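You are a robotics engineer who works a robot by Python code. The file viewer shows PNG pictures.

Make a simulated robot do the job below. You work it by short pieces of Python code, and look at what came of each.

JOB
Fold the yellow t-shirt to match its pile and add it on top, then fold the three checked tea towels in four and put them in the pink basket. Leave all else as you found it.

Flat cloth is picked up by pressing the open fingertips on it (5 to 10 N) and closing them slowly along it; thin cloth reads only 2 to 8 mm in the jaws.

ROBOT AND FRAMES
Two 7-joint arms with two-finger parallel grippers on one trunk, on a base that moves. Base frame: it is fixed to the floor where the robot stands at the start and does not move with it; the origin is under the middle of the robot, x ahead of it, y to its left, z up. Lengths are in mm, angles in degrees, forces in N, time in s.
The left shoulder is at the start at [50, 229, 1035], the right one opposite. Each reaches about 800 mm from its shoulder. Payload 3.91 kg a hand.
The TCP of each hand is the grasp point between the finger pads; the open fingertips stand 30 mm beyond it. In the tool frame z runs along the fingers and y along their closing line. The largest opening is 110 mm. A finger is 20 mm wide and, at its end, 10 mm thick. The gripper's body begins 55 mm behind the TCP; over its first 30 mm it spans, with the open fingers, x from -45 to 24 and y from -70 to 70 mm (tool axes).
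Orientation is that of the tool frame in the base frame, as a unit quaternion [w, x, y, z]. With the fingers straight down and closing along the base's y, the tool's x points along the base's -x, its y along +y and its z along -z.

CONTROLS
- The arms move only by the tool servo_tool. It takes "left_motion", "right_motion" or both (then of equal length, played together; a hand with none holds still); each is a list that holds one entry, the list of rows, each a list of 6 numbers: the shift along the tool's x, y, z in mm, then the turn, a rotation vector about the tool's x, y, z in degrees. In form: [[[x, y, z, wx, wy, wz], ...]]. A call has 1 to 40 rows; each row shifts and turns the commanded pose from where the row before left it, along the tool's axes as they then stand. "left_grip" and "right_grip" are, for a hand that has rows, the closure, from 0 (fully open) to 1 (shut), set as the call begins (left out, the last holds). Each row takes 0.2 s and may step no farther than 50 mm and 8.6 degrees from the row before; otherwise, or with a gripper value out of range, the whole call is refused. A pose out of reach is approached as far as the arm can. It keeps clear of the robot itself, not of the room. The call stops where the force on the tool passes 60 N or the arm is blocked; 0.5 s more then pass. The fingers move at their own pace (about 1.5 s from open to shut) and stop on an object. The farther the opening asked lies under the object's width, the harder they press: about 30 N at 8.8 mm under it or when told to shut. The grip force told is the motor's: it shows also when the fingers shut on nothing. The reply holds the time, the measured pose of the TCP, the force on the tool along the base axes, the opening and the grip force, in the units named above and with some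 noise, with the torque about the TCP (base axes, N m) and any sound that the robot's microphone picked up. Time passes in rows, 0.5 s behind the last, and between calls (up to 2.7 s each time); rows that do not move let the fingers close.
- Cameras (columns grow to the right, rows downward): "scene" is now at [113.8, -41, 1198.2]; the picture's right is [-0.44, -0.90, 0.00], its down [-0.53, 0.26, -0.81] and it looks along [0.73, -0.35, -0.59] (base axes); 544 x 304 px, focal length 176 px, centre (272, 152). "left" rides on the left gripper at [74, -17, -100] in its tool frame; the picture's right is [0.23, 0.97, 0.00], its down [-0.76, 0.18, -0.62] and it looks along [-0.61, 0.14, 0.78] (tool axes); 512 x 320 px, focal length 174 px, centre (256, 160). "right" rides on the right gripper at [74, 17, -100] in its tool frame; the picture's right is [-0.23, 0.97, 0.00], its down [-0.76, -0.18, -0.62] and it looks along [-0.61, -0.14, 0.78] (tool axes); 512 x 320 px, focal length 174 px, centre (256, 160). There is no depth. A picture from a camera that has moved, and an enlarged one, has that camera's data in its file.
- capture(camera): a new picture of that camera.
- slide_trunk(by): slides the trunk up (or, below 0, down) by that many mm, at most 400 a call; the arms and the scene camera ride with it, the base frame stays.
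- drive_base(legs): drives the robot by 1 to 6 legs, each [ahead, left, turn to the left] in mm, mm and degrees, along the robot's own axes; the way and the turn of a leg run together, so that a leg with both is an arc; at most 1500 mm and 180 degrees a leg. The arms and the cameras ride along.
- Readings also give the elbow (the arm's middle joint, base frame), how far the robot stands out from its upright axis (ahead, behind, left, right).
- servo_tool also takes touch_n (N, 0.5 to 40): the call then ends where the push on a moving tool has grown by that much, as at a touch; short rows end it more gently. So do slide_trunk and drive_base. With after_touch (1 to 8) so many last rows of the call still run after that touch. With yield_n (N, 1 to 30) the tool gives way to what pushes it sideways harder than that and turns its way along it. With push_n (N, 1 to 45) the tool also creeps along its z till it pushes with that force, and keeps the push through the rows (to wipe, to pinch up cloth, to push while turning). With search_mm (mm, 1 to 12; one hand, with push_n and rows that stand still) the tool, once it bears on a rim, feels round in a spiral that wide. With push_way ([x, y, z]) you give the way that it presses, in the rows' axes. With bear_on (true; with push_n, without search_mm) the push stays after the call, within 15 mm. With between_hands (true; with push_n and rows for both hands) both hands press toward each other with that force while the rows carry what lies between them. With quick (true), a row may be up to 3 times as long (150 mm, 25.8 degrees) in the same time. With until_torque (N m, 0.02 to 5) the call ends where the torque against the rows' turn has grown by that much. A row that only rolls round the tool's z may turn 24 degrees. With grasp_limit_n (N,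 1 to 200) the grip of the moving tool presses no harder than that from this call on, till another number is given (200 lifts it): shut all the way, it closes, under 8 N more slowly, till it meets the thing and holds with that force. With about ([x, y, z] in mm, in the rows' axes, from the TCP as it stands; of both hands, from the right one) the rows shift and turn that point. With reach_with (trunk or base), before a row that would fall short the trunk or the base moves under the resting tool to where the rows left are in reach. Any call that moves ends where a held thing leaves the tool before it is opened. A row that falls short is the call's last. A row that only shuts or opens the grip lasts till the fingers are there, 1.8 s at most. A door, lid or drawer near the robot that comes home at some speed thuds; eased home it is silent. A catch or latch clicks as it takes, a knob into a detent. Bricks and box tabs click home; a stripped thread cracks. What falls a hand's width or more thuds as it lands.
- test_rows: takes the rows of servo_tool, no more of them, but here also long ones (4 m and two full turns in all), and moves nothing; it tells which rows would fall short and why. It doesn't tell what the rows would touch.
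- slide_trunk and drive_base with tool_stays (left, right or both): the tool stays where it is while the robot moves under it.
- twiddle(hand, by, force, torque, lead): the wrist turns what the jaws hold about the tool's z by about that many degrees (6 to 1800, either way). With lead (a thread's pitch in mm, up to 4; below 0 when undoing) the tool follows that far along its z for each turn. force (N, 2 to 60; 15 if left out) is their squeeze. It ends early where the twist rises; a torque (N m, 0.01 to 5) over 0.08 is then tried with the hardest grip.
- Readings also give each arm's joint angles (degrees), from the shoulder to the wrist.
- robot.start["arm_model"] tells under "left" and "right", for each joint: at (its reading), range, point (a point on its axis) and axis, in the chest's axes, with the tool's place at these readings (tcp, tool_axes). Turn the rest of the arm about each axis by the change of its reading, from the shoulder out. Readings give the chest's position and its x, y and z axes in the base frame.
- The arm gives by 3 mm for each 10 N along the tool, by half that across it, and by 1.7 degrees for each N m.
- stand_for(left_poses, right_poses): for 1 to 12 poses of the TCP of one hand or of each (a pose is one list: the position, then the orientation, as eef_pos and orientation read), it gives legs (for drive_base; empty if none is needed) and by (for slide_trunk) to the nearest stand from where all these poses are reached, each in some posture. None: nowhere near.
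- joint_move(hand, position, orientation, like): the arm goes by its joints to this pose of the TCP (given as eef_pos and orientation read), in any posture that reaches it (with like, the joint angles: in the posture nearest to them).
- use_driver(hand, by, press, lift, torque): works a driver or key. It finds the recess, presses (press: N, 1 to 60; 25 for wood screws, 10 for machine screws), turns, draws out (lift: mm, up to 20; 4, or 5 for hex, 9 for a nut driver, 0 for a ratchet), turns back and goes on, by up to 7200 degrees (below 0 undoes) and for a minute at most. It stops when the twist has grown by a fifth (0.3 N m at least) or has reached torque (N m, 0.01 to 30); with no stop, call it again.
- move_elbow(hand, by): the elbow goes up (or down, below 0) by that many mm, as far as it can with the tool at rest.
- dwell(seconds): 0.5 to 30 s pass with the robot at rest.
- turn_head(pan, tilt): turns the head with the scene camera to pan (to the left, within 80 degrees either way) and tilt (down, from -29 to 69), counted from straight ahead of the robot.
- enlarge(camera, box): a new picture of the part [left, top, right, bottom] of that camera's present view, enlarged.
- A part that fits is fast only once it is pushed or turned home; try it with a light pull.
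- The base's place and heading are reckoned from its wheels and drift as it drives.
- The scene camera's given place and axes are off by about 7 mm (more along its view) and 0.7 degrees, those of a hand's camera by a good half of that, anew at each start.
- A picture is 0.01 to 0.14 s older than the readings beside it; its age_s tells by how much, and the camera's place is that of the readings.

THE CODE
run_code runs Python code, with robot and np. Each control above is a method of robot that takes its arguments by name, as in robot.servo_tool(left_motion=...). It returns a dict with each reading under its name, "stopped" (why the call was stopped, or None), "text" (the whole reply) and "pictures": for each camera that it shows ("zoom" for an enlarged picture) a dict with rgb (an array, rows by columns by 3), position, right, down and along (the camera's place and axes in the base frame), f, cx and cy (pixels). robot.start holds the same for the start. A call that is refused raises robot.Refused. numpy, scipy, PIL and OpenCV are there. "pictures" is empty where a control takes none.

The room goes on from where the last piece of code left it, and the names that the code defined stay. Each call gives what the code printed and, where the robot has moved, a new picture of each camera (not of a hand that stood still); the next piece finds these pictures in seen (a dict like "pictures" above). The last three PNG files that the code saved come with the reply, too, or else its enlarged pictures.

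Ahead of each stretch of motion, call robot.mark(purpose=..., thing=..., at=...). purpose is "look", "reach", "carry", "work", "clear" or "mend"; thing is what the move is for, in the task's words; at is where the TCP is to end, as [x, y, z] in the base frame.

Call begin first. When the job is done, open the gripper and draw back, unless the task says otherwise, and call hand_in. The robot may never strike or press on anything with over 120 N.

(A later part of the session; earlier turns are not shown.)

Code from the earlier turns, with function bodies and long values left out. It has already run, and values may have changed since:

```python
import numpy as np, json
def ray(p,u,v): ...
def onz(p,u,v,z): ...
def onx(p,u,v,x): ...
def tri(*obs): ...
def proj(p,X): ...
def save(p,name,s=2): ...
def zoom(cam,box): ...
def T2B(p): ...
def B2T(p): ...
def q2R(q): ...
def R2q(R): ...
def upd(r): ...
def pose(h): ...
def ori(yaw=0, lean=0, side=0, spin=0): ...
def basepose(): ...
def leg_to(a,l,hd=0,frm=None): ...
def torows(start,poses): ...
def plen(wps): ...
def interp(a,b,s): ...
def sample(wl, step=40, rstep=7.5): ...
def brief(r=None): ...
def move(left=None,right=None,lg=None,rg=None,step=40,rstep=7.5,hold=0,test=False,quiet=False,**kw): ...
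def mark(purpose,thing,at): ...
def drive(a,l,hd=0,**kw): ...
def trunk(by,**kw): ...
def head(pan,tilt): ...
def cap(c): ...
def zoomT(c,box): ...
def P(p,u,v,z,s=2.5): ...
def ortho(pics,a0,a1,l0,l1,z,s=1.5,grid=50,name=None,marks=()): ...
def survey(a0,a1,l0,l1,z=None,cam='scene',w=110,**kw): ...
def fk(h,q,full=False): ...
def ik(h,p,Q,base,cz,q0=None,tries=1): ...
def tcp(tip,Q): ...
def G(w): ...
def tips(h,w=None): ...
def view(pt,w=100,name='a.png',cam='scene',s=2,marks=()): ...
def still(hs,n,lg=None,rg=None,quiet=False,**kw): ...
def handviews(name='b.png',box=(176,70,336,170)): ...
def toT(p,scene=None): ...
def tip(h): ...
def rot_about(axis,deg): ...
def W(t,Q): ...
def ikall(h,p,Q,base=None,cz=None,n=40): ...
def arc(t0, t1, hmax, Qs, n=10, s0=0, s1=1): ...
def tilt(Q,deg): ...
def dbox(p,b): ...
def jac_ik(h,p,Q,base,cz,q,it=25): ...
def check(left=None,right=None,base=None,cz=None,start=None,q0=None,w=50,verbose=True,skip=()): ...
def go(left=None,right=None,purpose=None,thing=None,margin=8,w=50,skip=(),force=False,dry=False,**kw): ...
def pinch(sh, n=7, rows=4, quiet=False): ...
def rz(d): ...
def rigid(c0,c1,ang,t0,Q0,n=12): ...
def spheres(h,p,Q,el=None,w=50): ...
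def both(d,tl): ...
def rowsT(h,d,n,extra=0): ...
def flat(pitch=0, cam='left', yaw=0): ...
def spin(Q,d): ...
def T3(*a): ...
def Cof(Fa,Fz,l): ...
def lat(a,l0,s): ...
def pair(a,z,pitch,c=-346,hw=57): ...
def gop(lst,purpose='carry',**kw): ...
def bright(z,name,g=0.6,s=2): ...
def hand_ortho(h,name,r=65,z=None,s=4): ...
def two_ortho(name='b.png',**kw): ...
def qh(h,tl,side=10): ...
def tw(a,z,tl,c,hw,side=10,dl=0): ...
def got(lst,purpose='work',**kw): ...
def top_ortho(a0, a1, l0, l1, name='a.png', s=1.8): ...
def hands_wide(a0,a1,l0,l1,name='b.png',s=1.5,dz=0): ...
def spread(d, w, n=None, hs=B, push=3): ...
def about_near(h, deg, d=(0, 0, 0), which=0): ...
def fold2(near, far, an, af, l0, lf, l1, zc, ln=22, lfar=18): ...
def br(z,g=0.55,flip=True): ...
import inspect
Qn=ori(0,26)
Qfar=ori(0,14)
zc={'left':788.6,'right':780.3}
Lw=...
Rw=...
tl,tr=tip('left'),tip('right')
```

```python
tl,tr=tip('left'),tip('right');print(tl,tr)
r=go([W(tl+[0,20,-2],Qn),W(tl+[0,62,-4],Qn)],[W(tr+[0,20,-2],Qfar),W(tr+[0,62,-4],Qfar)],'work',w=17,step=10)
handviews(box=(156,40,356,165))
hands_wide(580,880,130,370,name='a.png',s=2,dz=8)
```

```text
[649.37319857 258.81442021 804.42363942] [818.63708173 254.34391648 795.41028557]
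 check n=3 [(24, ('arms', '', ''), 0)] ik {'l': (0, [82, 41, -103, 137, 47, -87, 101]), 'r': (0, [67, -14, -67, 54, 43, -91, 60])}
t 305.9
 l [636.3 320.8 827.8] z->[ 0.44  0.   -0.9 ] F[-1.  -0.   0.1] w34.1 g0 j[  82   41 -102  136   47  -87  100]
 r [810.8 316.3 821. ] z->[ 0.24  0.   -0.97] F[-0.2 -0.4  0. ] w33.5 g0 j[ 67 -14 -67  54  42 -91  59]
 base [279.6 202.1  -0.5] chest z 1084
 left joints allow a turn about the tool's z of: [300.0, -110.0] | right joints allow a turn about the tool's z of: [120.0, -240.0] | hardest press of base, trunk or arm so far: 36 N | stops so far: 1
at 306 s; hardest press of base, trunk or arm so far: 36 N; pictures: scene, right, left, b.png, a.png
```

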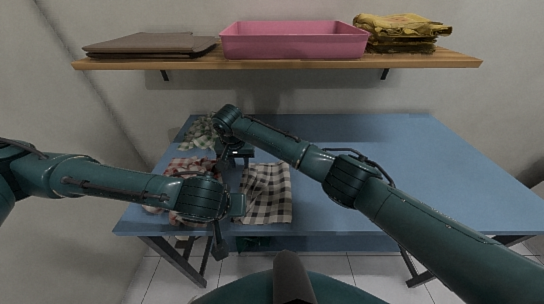

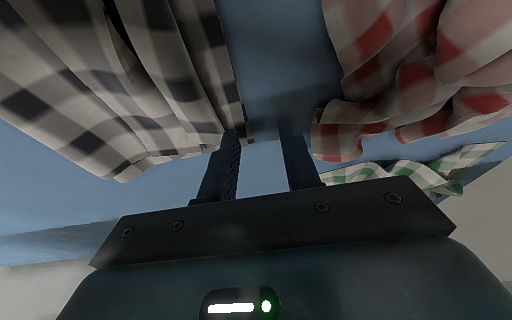

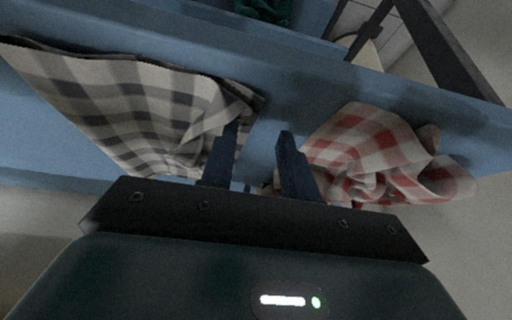

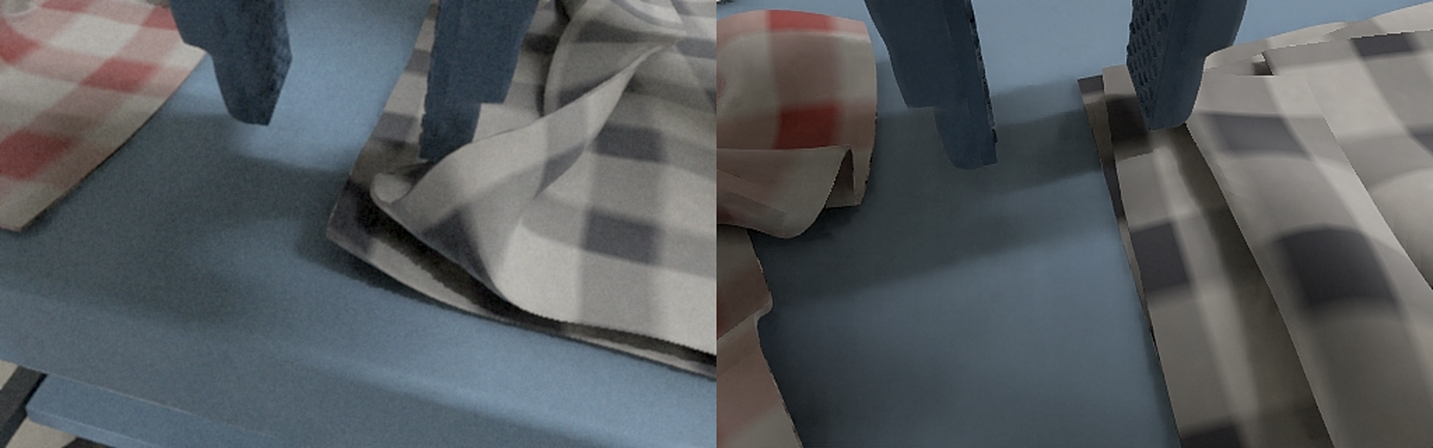

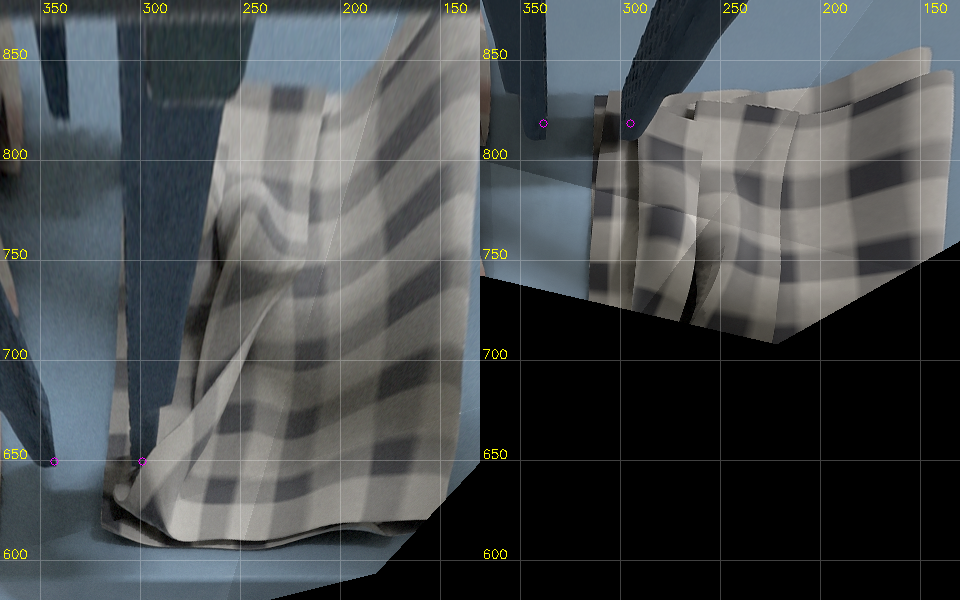

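```python
view([730,230,790],w=130)
z=zoomT('right',[0,0,280,175]);save(np.asarray(z['rgb']).astype(np.uint8)[::-1,::-1],'b.png',2)
z=zoomT('left',[60,40,280,190]);save(np.asarray(z['rgb']).astype(np.uint8)[::-1,::-1],'c.png',2)
```

```text
at 306 s; hardest press of base, trunk or arm so far: 36 N; pictures: a.png, b.png, c.png
```

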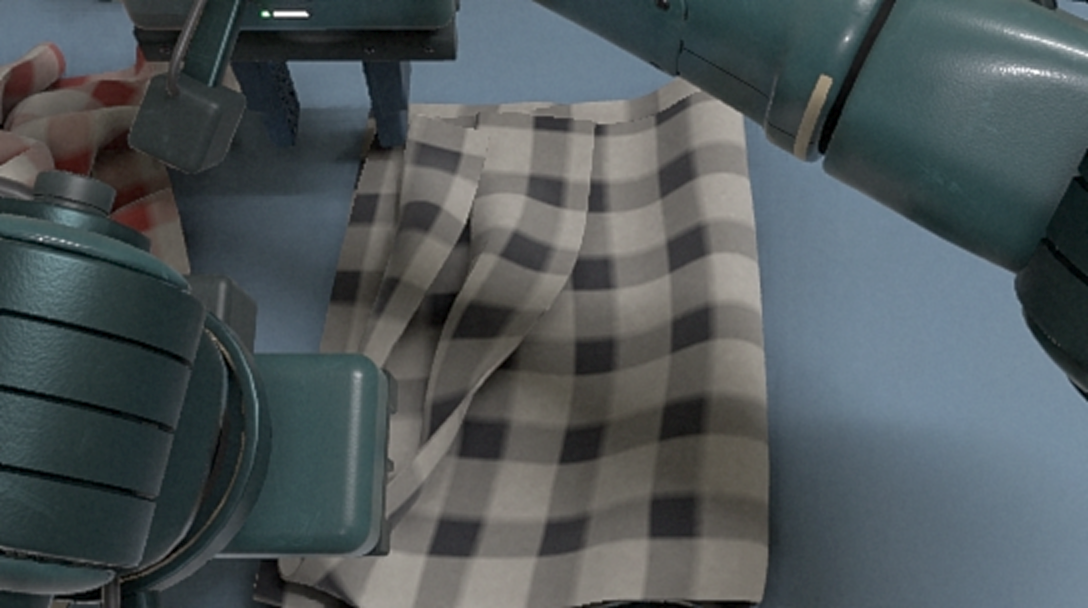

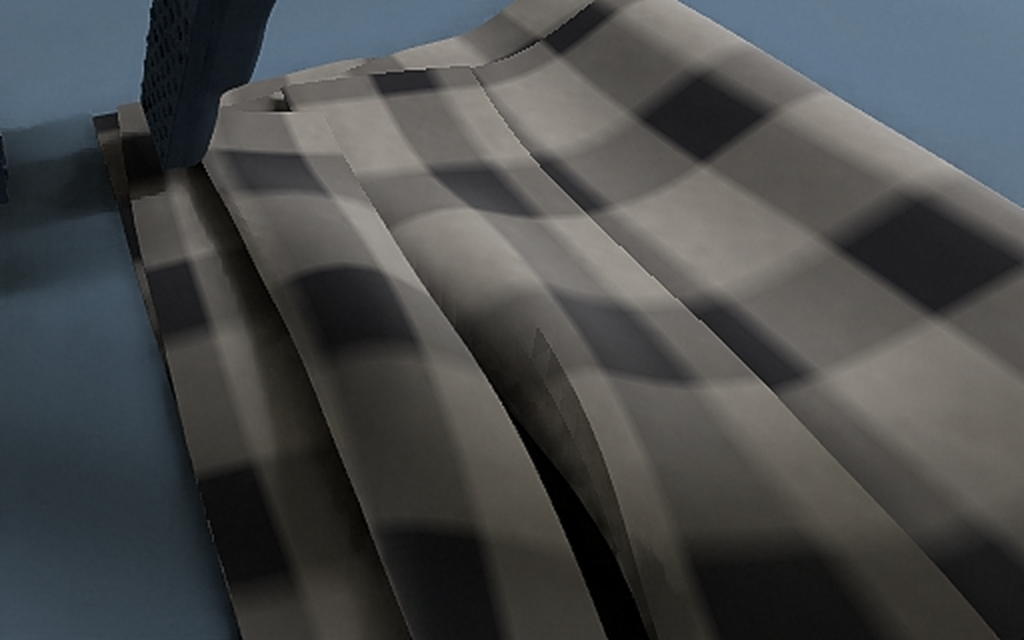

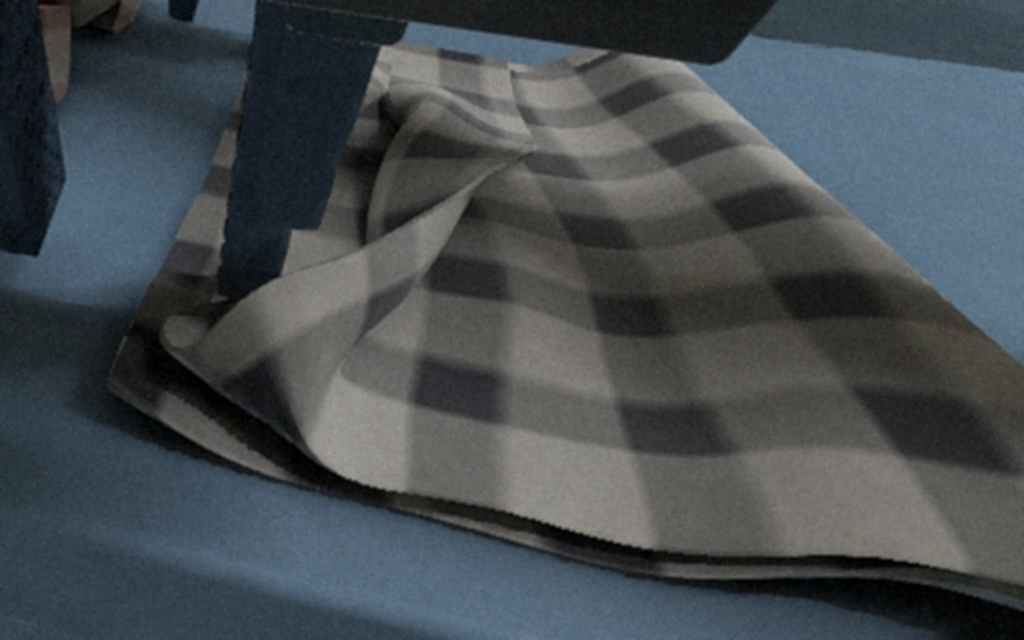

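```python
Qn2,Qf2=ori(0,26,7),ori(0,14,7)
def pr(c,ang,z,tl=0,hw=85,Qa=None,Qb=None):
    # pair of hands on the folded edge: centre c (a,l), turned by ang about the vertical, fingers leaned by tl toward the packet
    Qa=ori(0,26,0) if Qa is None else Qa;Qb=ori(0,14,0) if Qb is None else Qb
    Rr=rz(ang)@rot_about(np.array([1.,0,0]),tl);c=np.array([c[0],c[1],z],float)
    return W(c+rz(ang)@[-hw,0,0]+[0,0,4],Rr@Qa),W(c+rz(ang)@[hw,0,0]-[0,0,4],Rr@Qb)
seq=[pr((731,180),0,792,7),pr((731,200),0,830,5),pr((731,260),0,900,0),pr((725,270),-10,950,0),pr((715,230),-50,1000,0),pr((720,190),-90,1060,10),pr((720,170),-90,1150,30)]
st={'left':seq[0][0],'right':seq[0][1]}
m,qs=check([s[0] for s in seq[1:]],[s[1] for s in seq[1:]],start=st,w=6)
for k in range(2,len(seq)+1):
    check([s[0] for s in seq[1:k]],[s[1] for s in seq[1:k]],start=st,w=6)
s2=[pr((825,150),-90,1350,30),pr((950,150),-90,1335,40),pr((1105,150),-90,1262,45),pr((1085,150),-90,1238,42),pr((1000,150),-90,1152,22),pr((975,150),-90,1130,15)]
for k in range(2,len(s2)+1):
    check([s[0] for s in s2[1:k]],[s[1] for s in s2[1:k]],start={'left':s2[0][0],'right':s2[0][1]},w=6,base=(385,180,0),cz=1283,q0=qs,skip=('basket',))
print(basepose())
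```

```text
 check n=23 [(15, ('arms', '', ''), 10)] ik {'l': (0, [105, 37, -59, 109, 94, -90, -19]), 'r': (0, [121, 25, -78, 103, 91, -115, 166])}
 check n=2 [(25, ('arms', '', ''), 0)] ik {'l': (0, [83, 11, -95, 121, 58, -101, 108]), 'r': (0, [63, 9, -60, 83, 49, -97, 59])}
 check n=6 [(25, ('arms', '', ''), 0)] ik {'l': (0, [89, 27, -85, 134, 67, -101, 104]), 'r': (0, [74, -5, -61, 70, 50, -105, 61])}
 check n=8 [(24, ('arms', '', ''), 6)] ik {'l': (0, [94, 36, -77, 137, 77, -99, 89]), 'r': (0, [78, -7, -57, 69, 50, -112, 70])}
 check n=14 [(15, ('arms', '', ''), 10)] ik {'l': (0, [92, 48, -66, 129, 94, -87, 33]), 'r': (0, [95, 9, -74, 82, 80, -115, 119])}
 check n=20 [(15, ('arms', '', ''), 10)] ik {'l': (0, [94, 40, -62, 106, 103, -91, -21]), 'r': (0, [110, 21, -81, 95, 97, -115, 165])}
 check n=23 [(15, ('arms', '', ''), 10)] ik {'l': (0, [105, 37, -59, 109, 94, -90, -19]), 'r': (0, [121, 25, -78, 103, 91, -115, 166])}
 check n=5 [(23, ('arms', '', ''), 4)] ik {'l': (0, [99, 32, -64, 94, 80, -78, -37]), 'r': (0, [116, 22, -86, 89, 72, -101, 156])}
 check n=12 [(23, ('arms', '', ''), 11)] ik {'l': (0, [92, 19, -67, 59, 76, -61, -62]), 'r': (0, [105, 10, -93, 55, 60, -78, 143])}
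 check n=13 [(23, ('arms', '', ''), 11)] ik {'l': (0, [90, 22, -68, 66, 75, -62, -57]), 'r': (0, [104, 12, -93, 61, 61, -81, 146])}
 check n=18 [(23, ('arms', '', ''), 11), (34, ('r', 'finger', 'shelf'), 17)] ik {'l': (0, [84, 27, -69, 78, 83, -73, -47]), 'r': (0, [99, 16, -92, 72, 72, -92, 147])}
 check n=19 [(13, ('r', 'finger', 'shelf'), 18), (21, ('l', 'finger', 'shelf'), 18), (23, ('arms', '', ''), 11)] ik {'l': (0, [82, 28, -70, 79, 87, -76, -45]), 'r': (0, [97, 17, -92, 73, 76, -95, 146])}
[279.61961272 202.05069211  -0.5       ]
at 306 s; hardest press of base, trunk or arm so far: 36 N; pictures: none, as the robot has not moved
```

```python
tl,tr=tip('left'),tip('right')
r=go([W(tl+[0,-2,22],Qn),W([648,230,838],Qn2),W([648,163,818],Qn2)],[W(tr+[0,-2,22],Qfar),W([816,225,830],Qf2),W([815,155,812],Qf2)],'reach',w=27,step=30,lg=G(54),rg=G(54))
handviews(box=(156,40,356,165))
hands_wide(580,880,90,340,name='a.png',s=2,dz=6)
print(tips('left'),tips('right'))
```

```text
check n=8 [(18, ('arms', '', ''), 7)] ik {'l': (0, [82, 3, -97, 112, 58, -101, 111]), 'r': (0, [59, 17, -58, 88, 50, -95, 54])}
t 307.9
 l [635.1 159.2 844.1] z->[ 0.43  0.13 -0.89] F[-1.6  0.3 -0.1] w54.0 g0 j[  83    2  -97  111   59 -101  110]
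 r [806.7 151.5 840.6] z->[ 0.24  0.13 -0.96] F[-0.4  0.1  0.1] w53.6 g0 j[ 59  18 -58  88  51 -94  55]
 base [279.6 202.1  -0.5] chest z 1083
 left joints allow a turn about the tool's z of: [290.0, -70.0] | right joints allow a turn about the tool's z of: [140.0, -240.0] | hardest press of base, trunk or arm so far: 36 N | stops so far: 1
[array([649.91033702, 131.28359652, 813.64164396]), array([646.07027582, 194.75642707, 820.88413744])] [array([814.7546332 , 123.67162628, 807.82138938]), array([813.12315535, 186.76929334, 815.63053086])]
at 308 s; hardest press of base, trunk or arm so far: 36 N; pictures: scene, right, left, b.png, a.png
```

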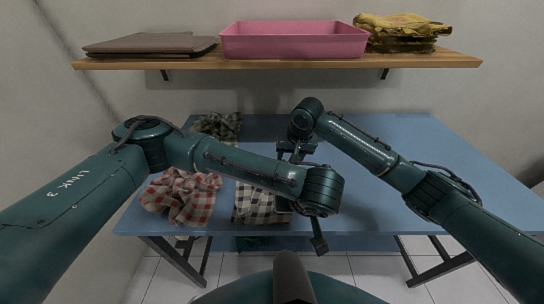

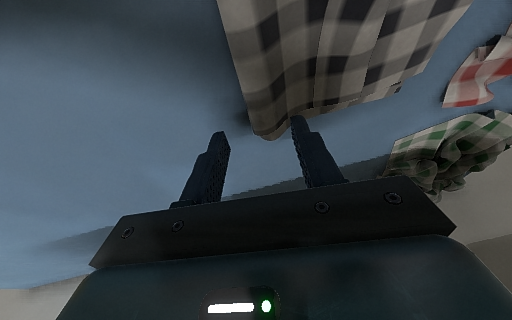

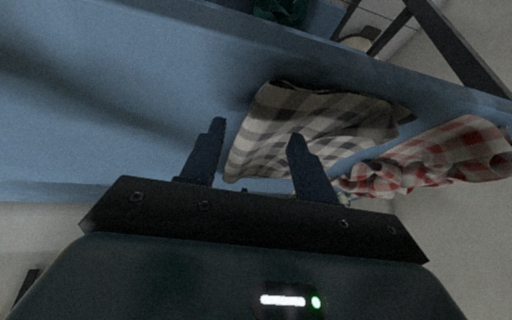

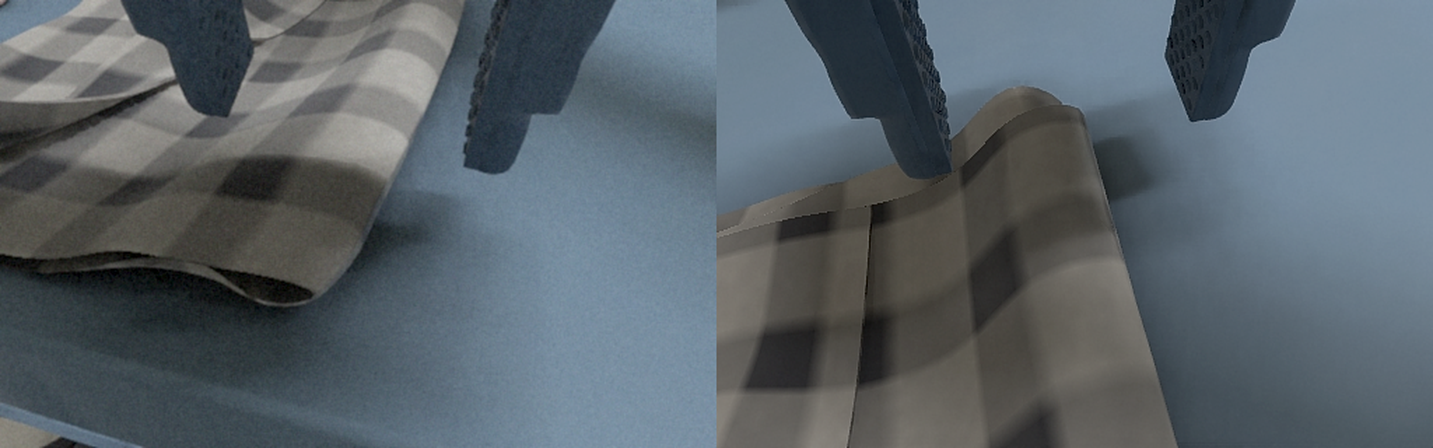

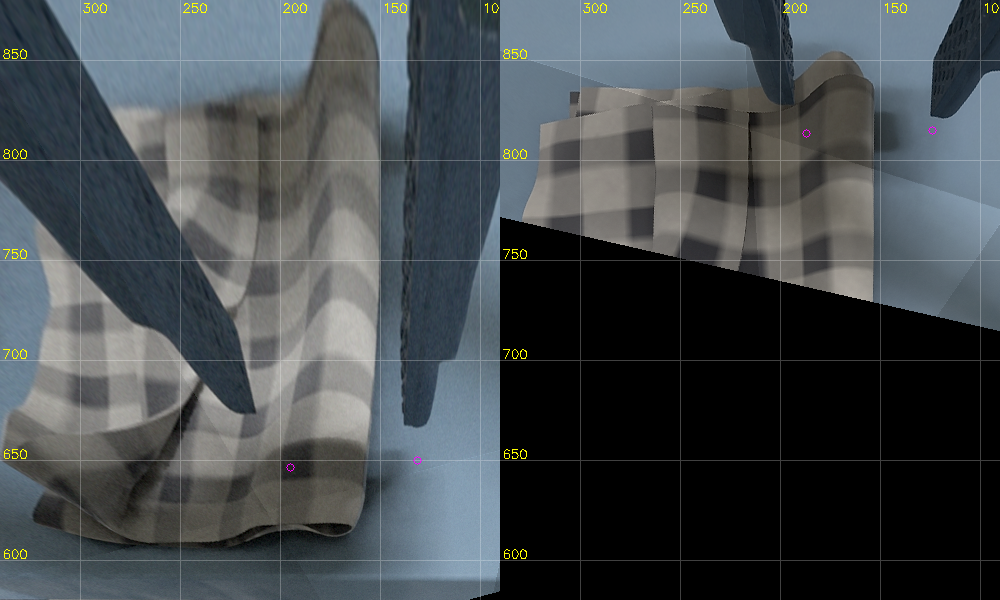

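```python
go([W([647,172,806],Qn2),W([647,172,797],Qn2)],[W([810,169,798],Qf2),W([809,169,789],Qf2)],'reach',w=27,step=10,quiet=True)
r=pinch({'left':[0,23,2],'right':[0,23,2]},n=7,rows=5)
print(tip('left'),tip('right'))
handviews(box=(156,40,356,165))
```

```text
check n=2 [(15, ('arms', '', ''), 1)] ik {'l': (0, [81, 4, -100, 113, 56, -100, 112]), 'r': (0, [58, 16, -60, 88, 49, -93, 56])}
t 312.3
 l [640.7 192.8 815. ] z->[ 0.44  0.12 -0.89] F[-2.6 -0.8  6.9] w12.3 g28 j[  80    9 -102  115   53  -97  110]
 r [804.7 189.8 810.3] z->[ 0.24  0.12 -0.96] F[-0.4 -2.   5. ] w12.7 g27 j[ 58  12 -62  83  48 -91  57]
 base [279.6 202.1  -0.5] chest z 1084
 left joints allow a turn about the tool's z of: [300.0, -80.0] | right joints allow a turn about the tool's z of: [140.0, -240.0] | hardest press of base, trunk or arm so far: 36 N | stops so far: 1
[653.92806633 196.31287016 788.28698152] [811.99274598 193.44524706 781.42988952]
at 312 s; hardest press of base, trunk or arm so far: 36 N; pictures: scene, right, left, b.png
```

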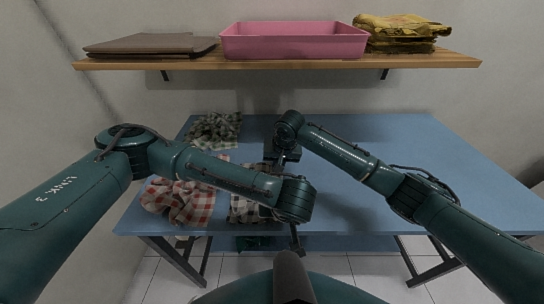

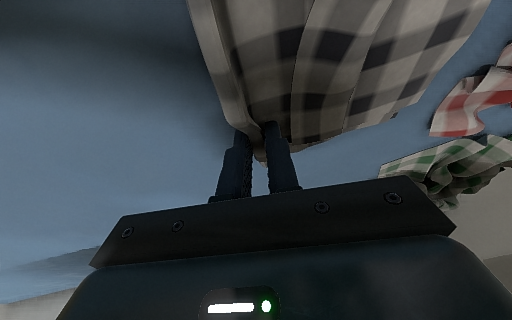

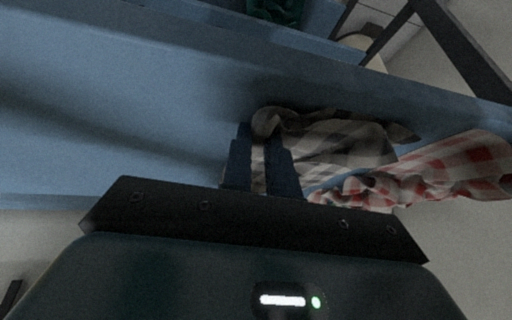

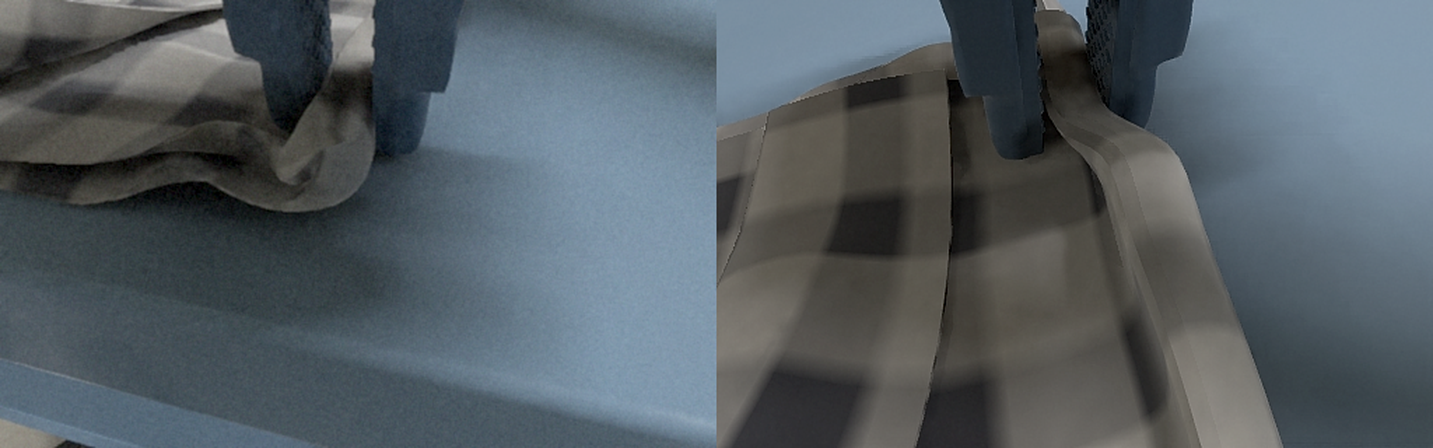

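```python
def pr(c,ang,z,tl=0,hw=80,la=27,lb=13):
    Rr=rz(ang)@rot_about(np.array([1.,0,0]),tl);c=np.array([c[0],c[1],z],float)
    return W(c+rz(ang)@[-hw,0,0]+[0,0,3.5],Rr@ori(0,la,0)),W(c+rz(ang)@[hw,0,0]-[0,0,3.5],Rr@ori(0,lb,0))
def gopr(seq,purpose='carry',**kw): return go([s[0] for s in seq],[s[1] for s in seq],purpose,**{'w':12,**kw})
seq=[pr((733,200),0,805,7,79,26,14),pr((733,235),0,870,5),pr((730,250),-4,925,3),pr((720,230),-30,965,0)]
r=gopr(seq,step=25)
view([720,230,900],w=200)
handviews(box=(106,0,406,187))
```

```text
check n=10 [(14, ('arms', '', ''), 0)] ik {'l': (0, [94, 40, -75, 135, 80, -89, 65]), 'r': (0, [84, 5, -65, 80, 65, -115, 95])}
t 316.2
 l [638.6 277.2 993.4] z->[ 0.39 -0.23 -0.89] F[-0.  -0.5  0.5] w12.0 g28 j[ 96  41 -78 135  81 -87  65]
 r [784.9 194.6 987.1] z->[ 0.19 -0.12 -0.98] F[-0.6 -0.2 -0.3] w12.6 g26 j[  87    6  -68   79   69 -112   96]
 base [279.6 202.1  -0.5] chest z 1083
 left joints allow a turn about the tool's z of: [230.0, -110.0] | right joints allow a turn about the tool's z of: [70.0, -270.0] | hardest press of base, trunk or arm so far: 36 N | stops so far: 1
at 317 s; hardest press of base, trunk or arm so far: 36 N; pictures: scene, right, left, a.png, b.png
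```

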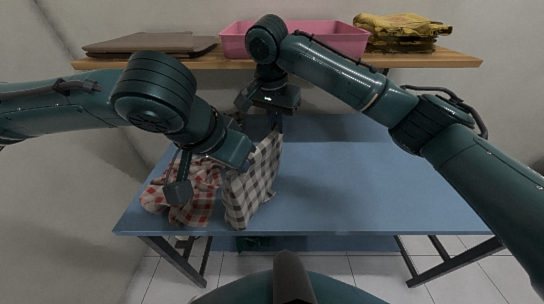

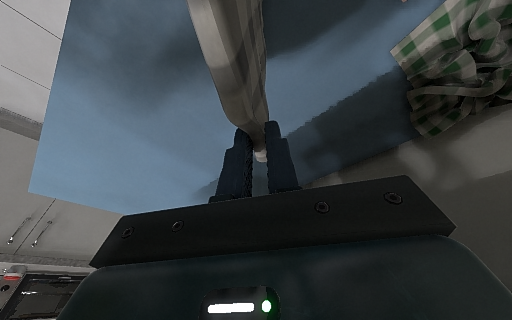

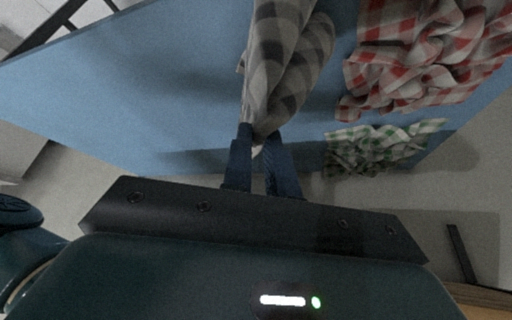

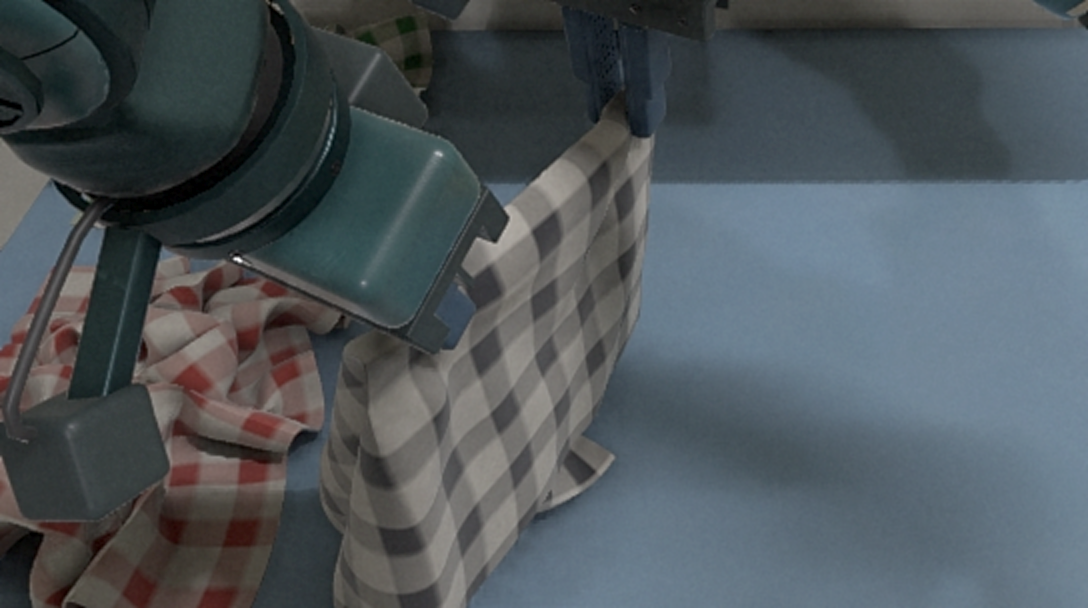

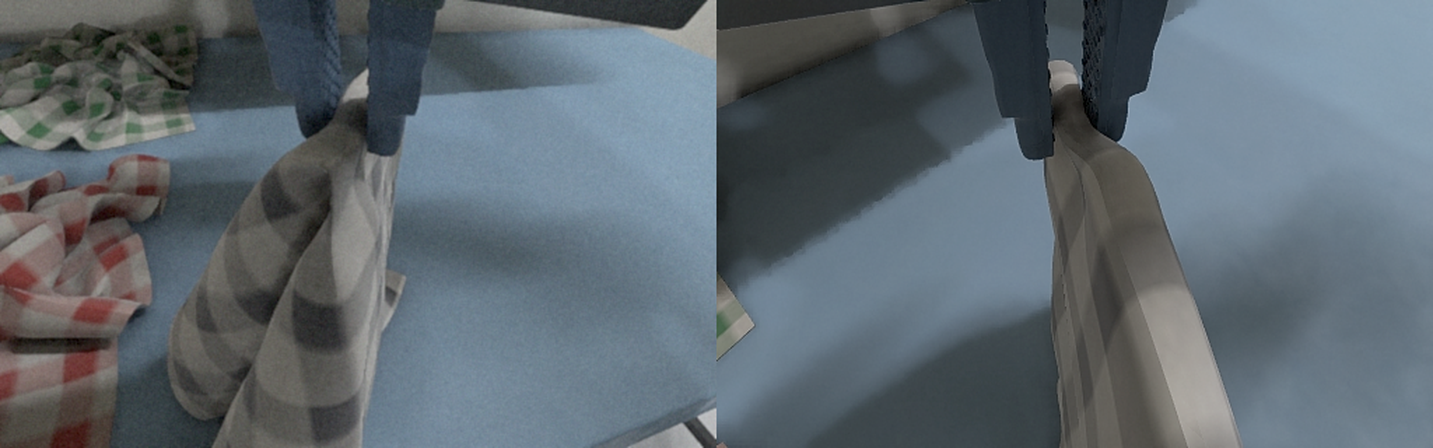

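```python
seq=[pr((715,215),-55,1010,6),pr((715,185),-90,1080,22),pr((715,180),-90,1130,32)]
r=gopr(seq,step=35)
view([715,180,1050],w=220)
handviews(box=(106,0,406,187))
```

```text
check n=12 [(12, ('arms', '', ''), 6)] ik {'l': (0, [106, 42, -64, 115, 94, -84, -19]), 'r': (0, [118, 24, -76, 107, 88, -115, 171])}
t 320.5
 l [ 700.7  273.1 1155.8] z->[ 0.48 -0.45 -0.75] F[ 0.6 -0.6  1.2] w2.3 g30 j[106  41 -64 115  93 -83 -19]
 r [ 698.4  106.3 1150.6] z->[ 0.52 -0.22 -0.83] F[-0.3  0.5 -0.1] w12.5 g25 j[ 132   26  -93  107   96 -102  171]
 base [279.6 202.1  -0.5] chest z 1084
 left joints allow a turn about the tool's z of: [150.0, -190.0] | right joints allow a turn about the tool's z of: [0.0, -340.0] | hardest press of base, trunk or arm so far: 36 N | stops so far: 1
at 321 s; hardest press of base, trunk or arm so far: 36 N; pictures: scene, right, left, a.png, b.png
```

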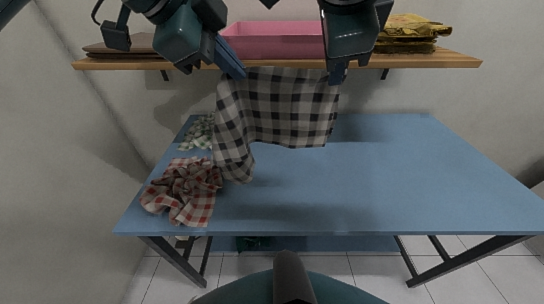

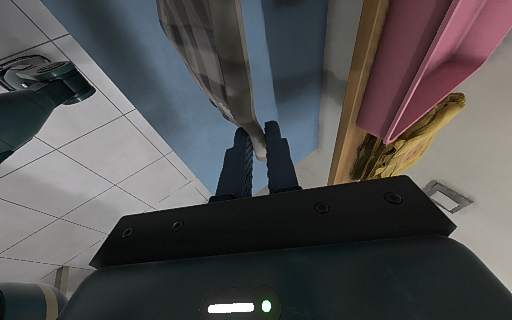

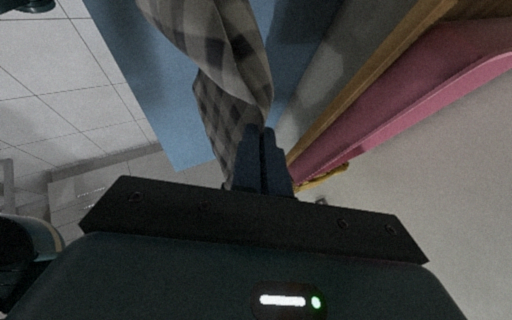

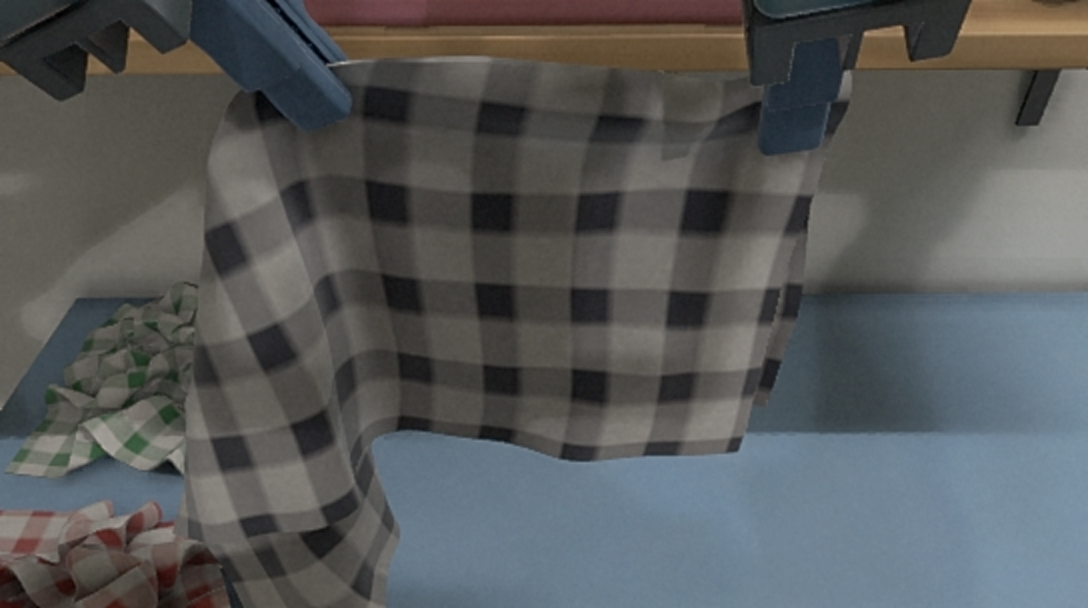

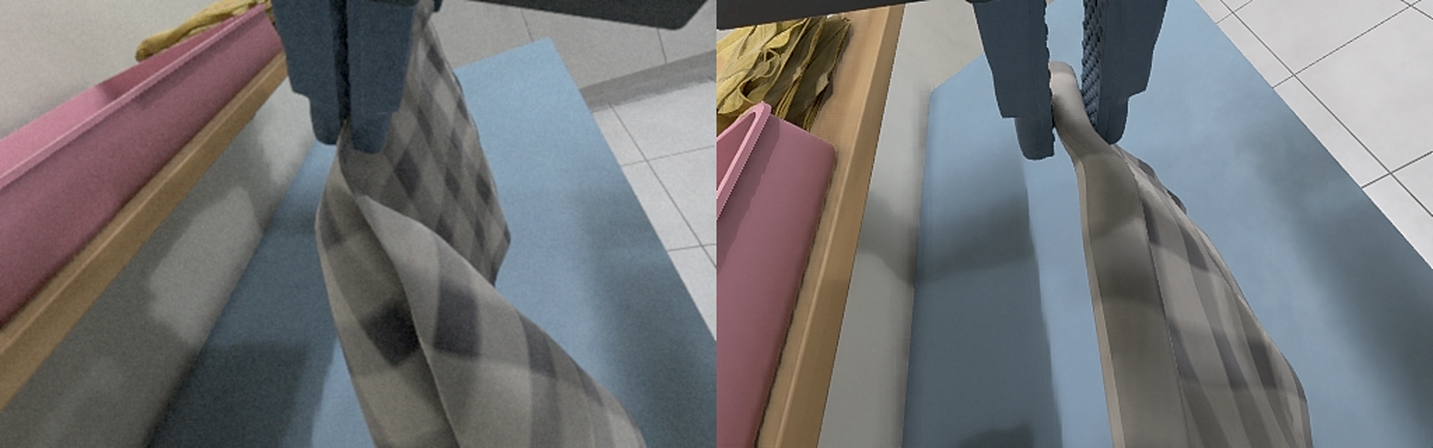

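```python
f=cap('scene');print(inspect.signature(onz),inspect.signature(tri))
print(tip('left'),tip('right'))
for uv in[(324,146),(290,148),(252,141),(252,170),(245,182),(222,175),(212,150)]:
    print(uv,[onz(f,uv,z).round() for z in(985,965,945)] if True else 0)
view([690,250,1010],w=120)
z=zoomT('left',[100,0,340,150]);save(np.asarray(z['rgb']).astype(np.uint8)[::-1,::-1],'b.png',2)
```

```text
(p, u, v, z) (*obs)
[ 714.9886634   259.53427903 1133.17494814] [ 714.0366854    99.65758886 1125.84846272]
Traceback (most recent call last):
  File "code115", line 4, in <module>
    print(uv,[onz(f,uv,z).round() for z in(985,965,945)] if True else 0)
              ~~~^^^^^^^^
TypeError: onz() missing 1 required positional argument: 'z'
at 322 s; hardest press of base, trunk or arm so far: 36 N; pictures: none, as the robot has not moved
```

```python
for uv in[(324,146),(290,148),(252,141),(252,170),(245,182),(222,175),(212,150)]:
    print(uv,[onz(f,*uv,z).round() for z in(985,965,945)])
view([690,250,1010],w=150)
z=zoomT('left',[100,0,340,150]);save(np.asarray(z['rgb']).astype(np.uint8)[::-1,::-1],'b.png',2)
z=zoomT('right',[100,0,340,150]);save(np.asarray(z['rgb']).astype(np.uint8)[::-1,::-1],'c.png',2)
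```

```text
(324, 146) [array([697.,  92., 985.]), array([721.,  83., 965.]), array([745.,  74., 945.])]
(290, 148) [array([690., 168., 985.]), array([714., 165., 965.]), array([737., 162., 945.])]
(252, 141) [array([715., 254., 985.]), array([741., 258., 965.]), array([766., 262., 945.])]
(252, 170) [array([625., 246., 985.]), array([643., 250., 965.]), array([662., 253., 945.])]
(245, 182) [array([596., 257., 985.]), array([612., 261., 965.]), array([628., 265., 945.])]
(222, 175) [array([613., 302., 985.]), array([630., 309., 965.]), array([647., 317., 945.])]
(212, 150) [array([684., 339., 985.]), array([707., 350., 965.]), array([730., 360., 945.])]
at 322 s; hardest press of base, trunk or arm so far: 36 N; pictures: a.png, b.png, c.png
```

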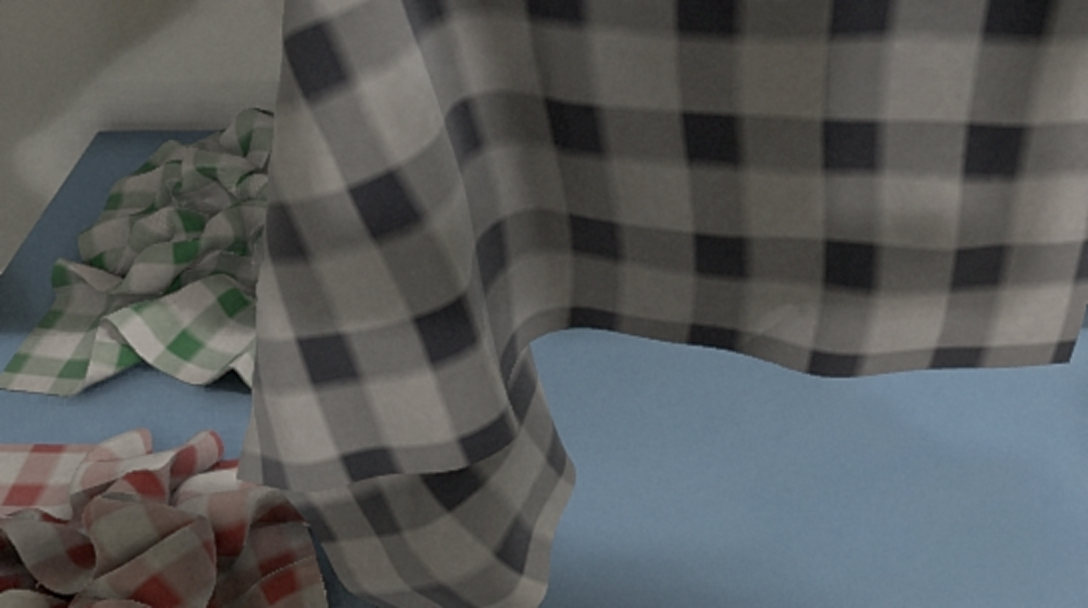

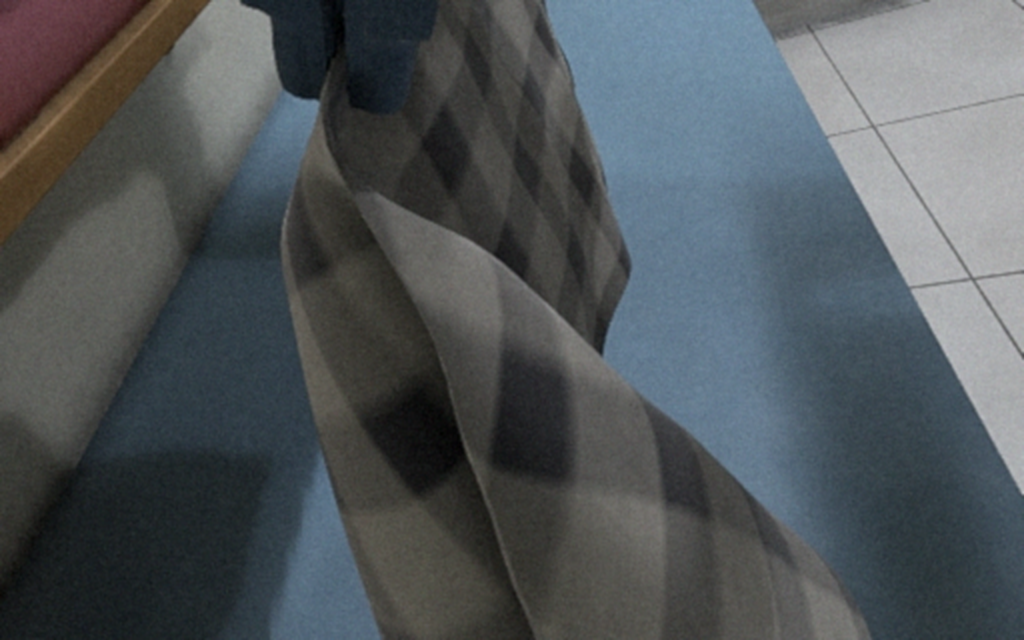

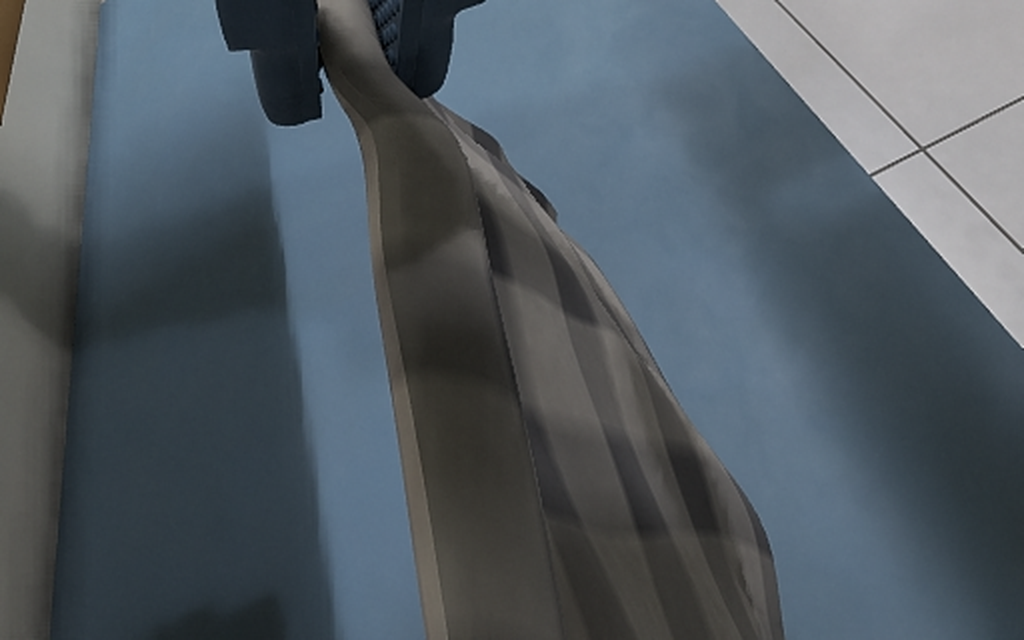

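```python
seq=[pr((680,200),-88,1050,15),pr((662,120),-86,950,5),pr((668,105),-86,930,3),pr((695,100),-86,900,0),pr((790,100),-86,808,0),pr((800,100),-86,794,0)]
r=gopr(seq,'mend',step=25)
top_ortho(520,900,-80,420,s=1.8)
hands_wide(560,860,-40,320,s=1.5)
```

```text
check n=18 [(17, ('arms', '', ''), 0)] ik {'l': (0, [74, 22, -83, 81, 89, -65, -30]), 'r': (0, [94, 26, -110, 81, 88, -82, 141])}
t 326.1
 l [792.1 194.3 824.3] z->[ 0.03 -0.46 -0.89] F[ 0.5 -0.5  3.2] w2.3 g30 j[ 74  22 -82  81  89 -65 -31]
 r [805.   27.  819.9] z->[ 0.02 -0.23 -0.97] F[-0.6  0.1  0.3] w12.5 g26 j[  97   24 -116   80   92  -79  141]
 base [279.6 202.1  -0.5] chest z 1083
 left joints allow a turn about the tool's z of: [140.0, -200.0] | right joints allow a turn about the tool's z of: [30.0, -310.0] | hardest press of base, trunk or arm so far: 36 N | stops so far: 1
at 326 s; hardest press of base, trunk or arm so far: 36 N; pictures: scene, right, left, a.png, b.png
```

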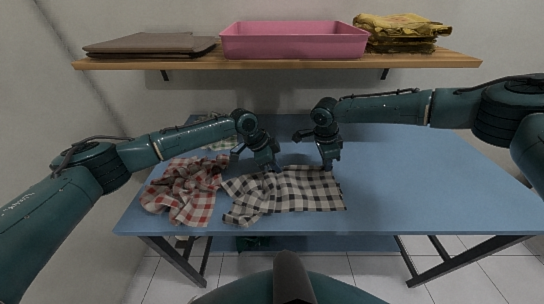

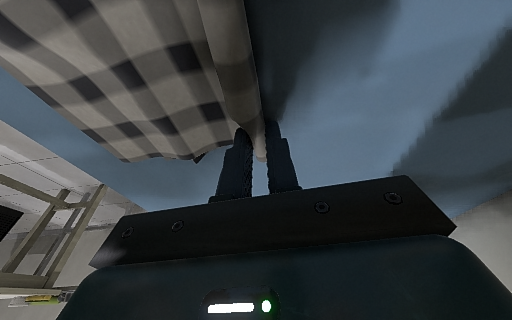

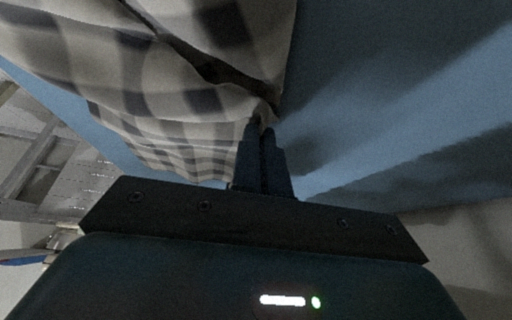

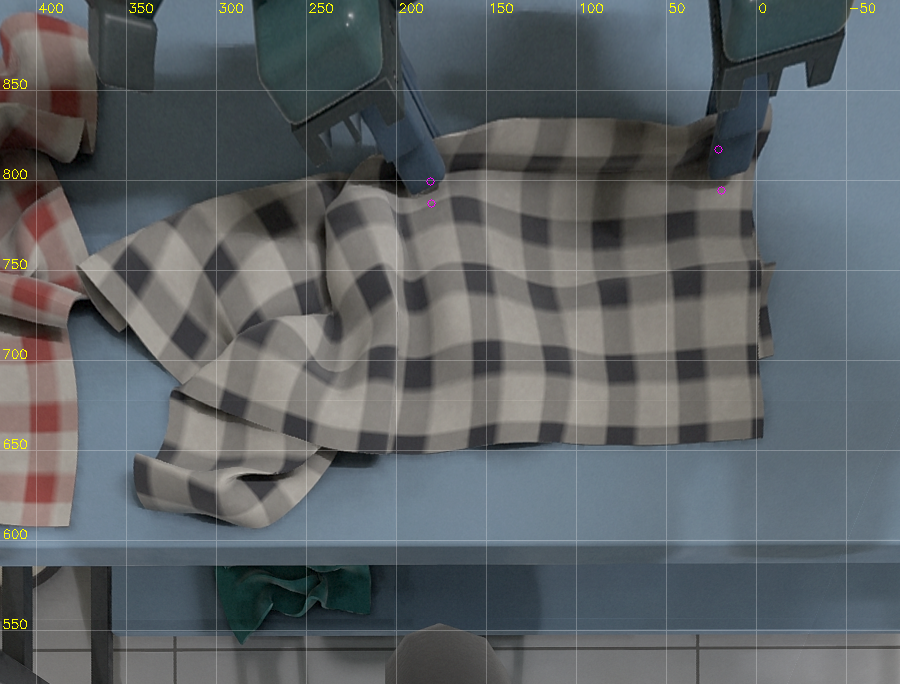

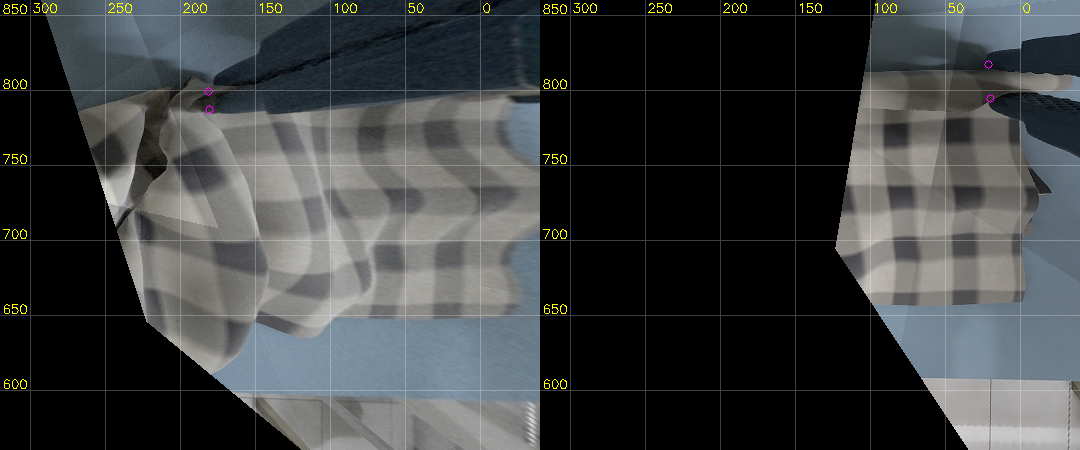

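```python
view([720,0,785],w=60,name='a.png')
view([700,290,785],w=90,name='b.png')
z=zoomT('right',[90,100,250,200]);save(np.asarray(z['rgb']).astype(np.uint8)[::-1,::-1],'c.png',2)
```

```text
at 326 s; hardest press of base, trunk or arm so far: 36 N; pictures: a.png, b.png, c.png
```

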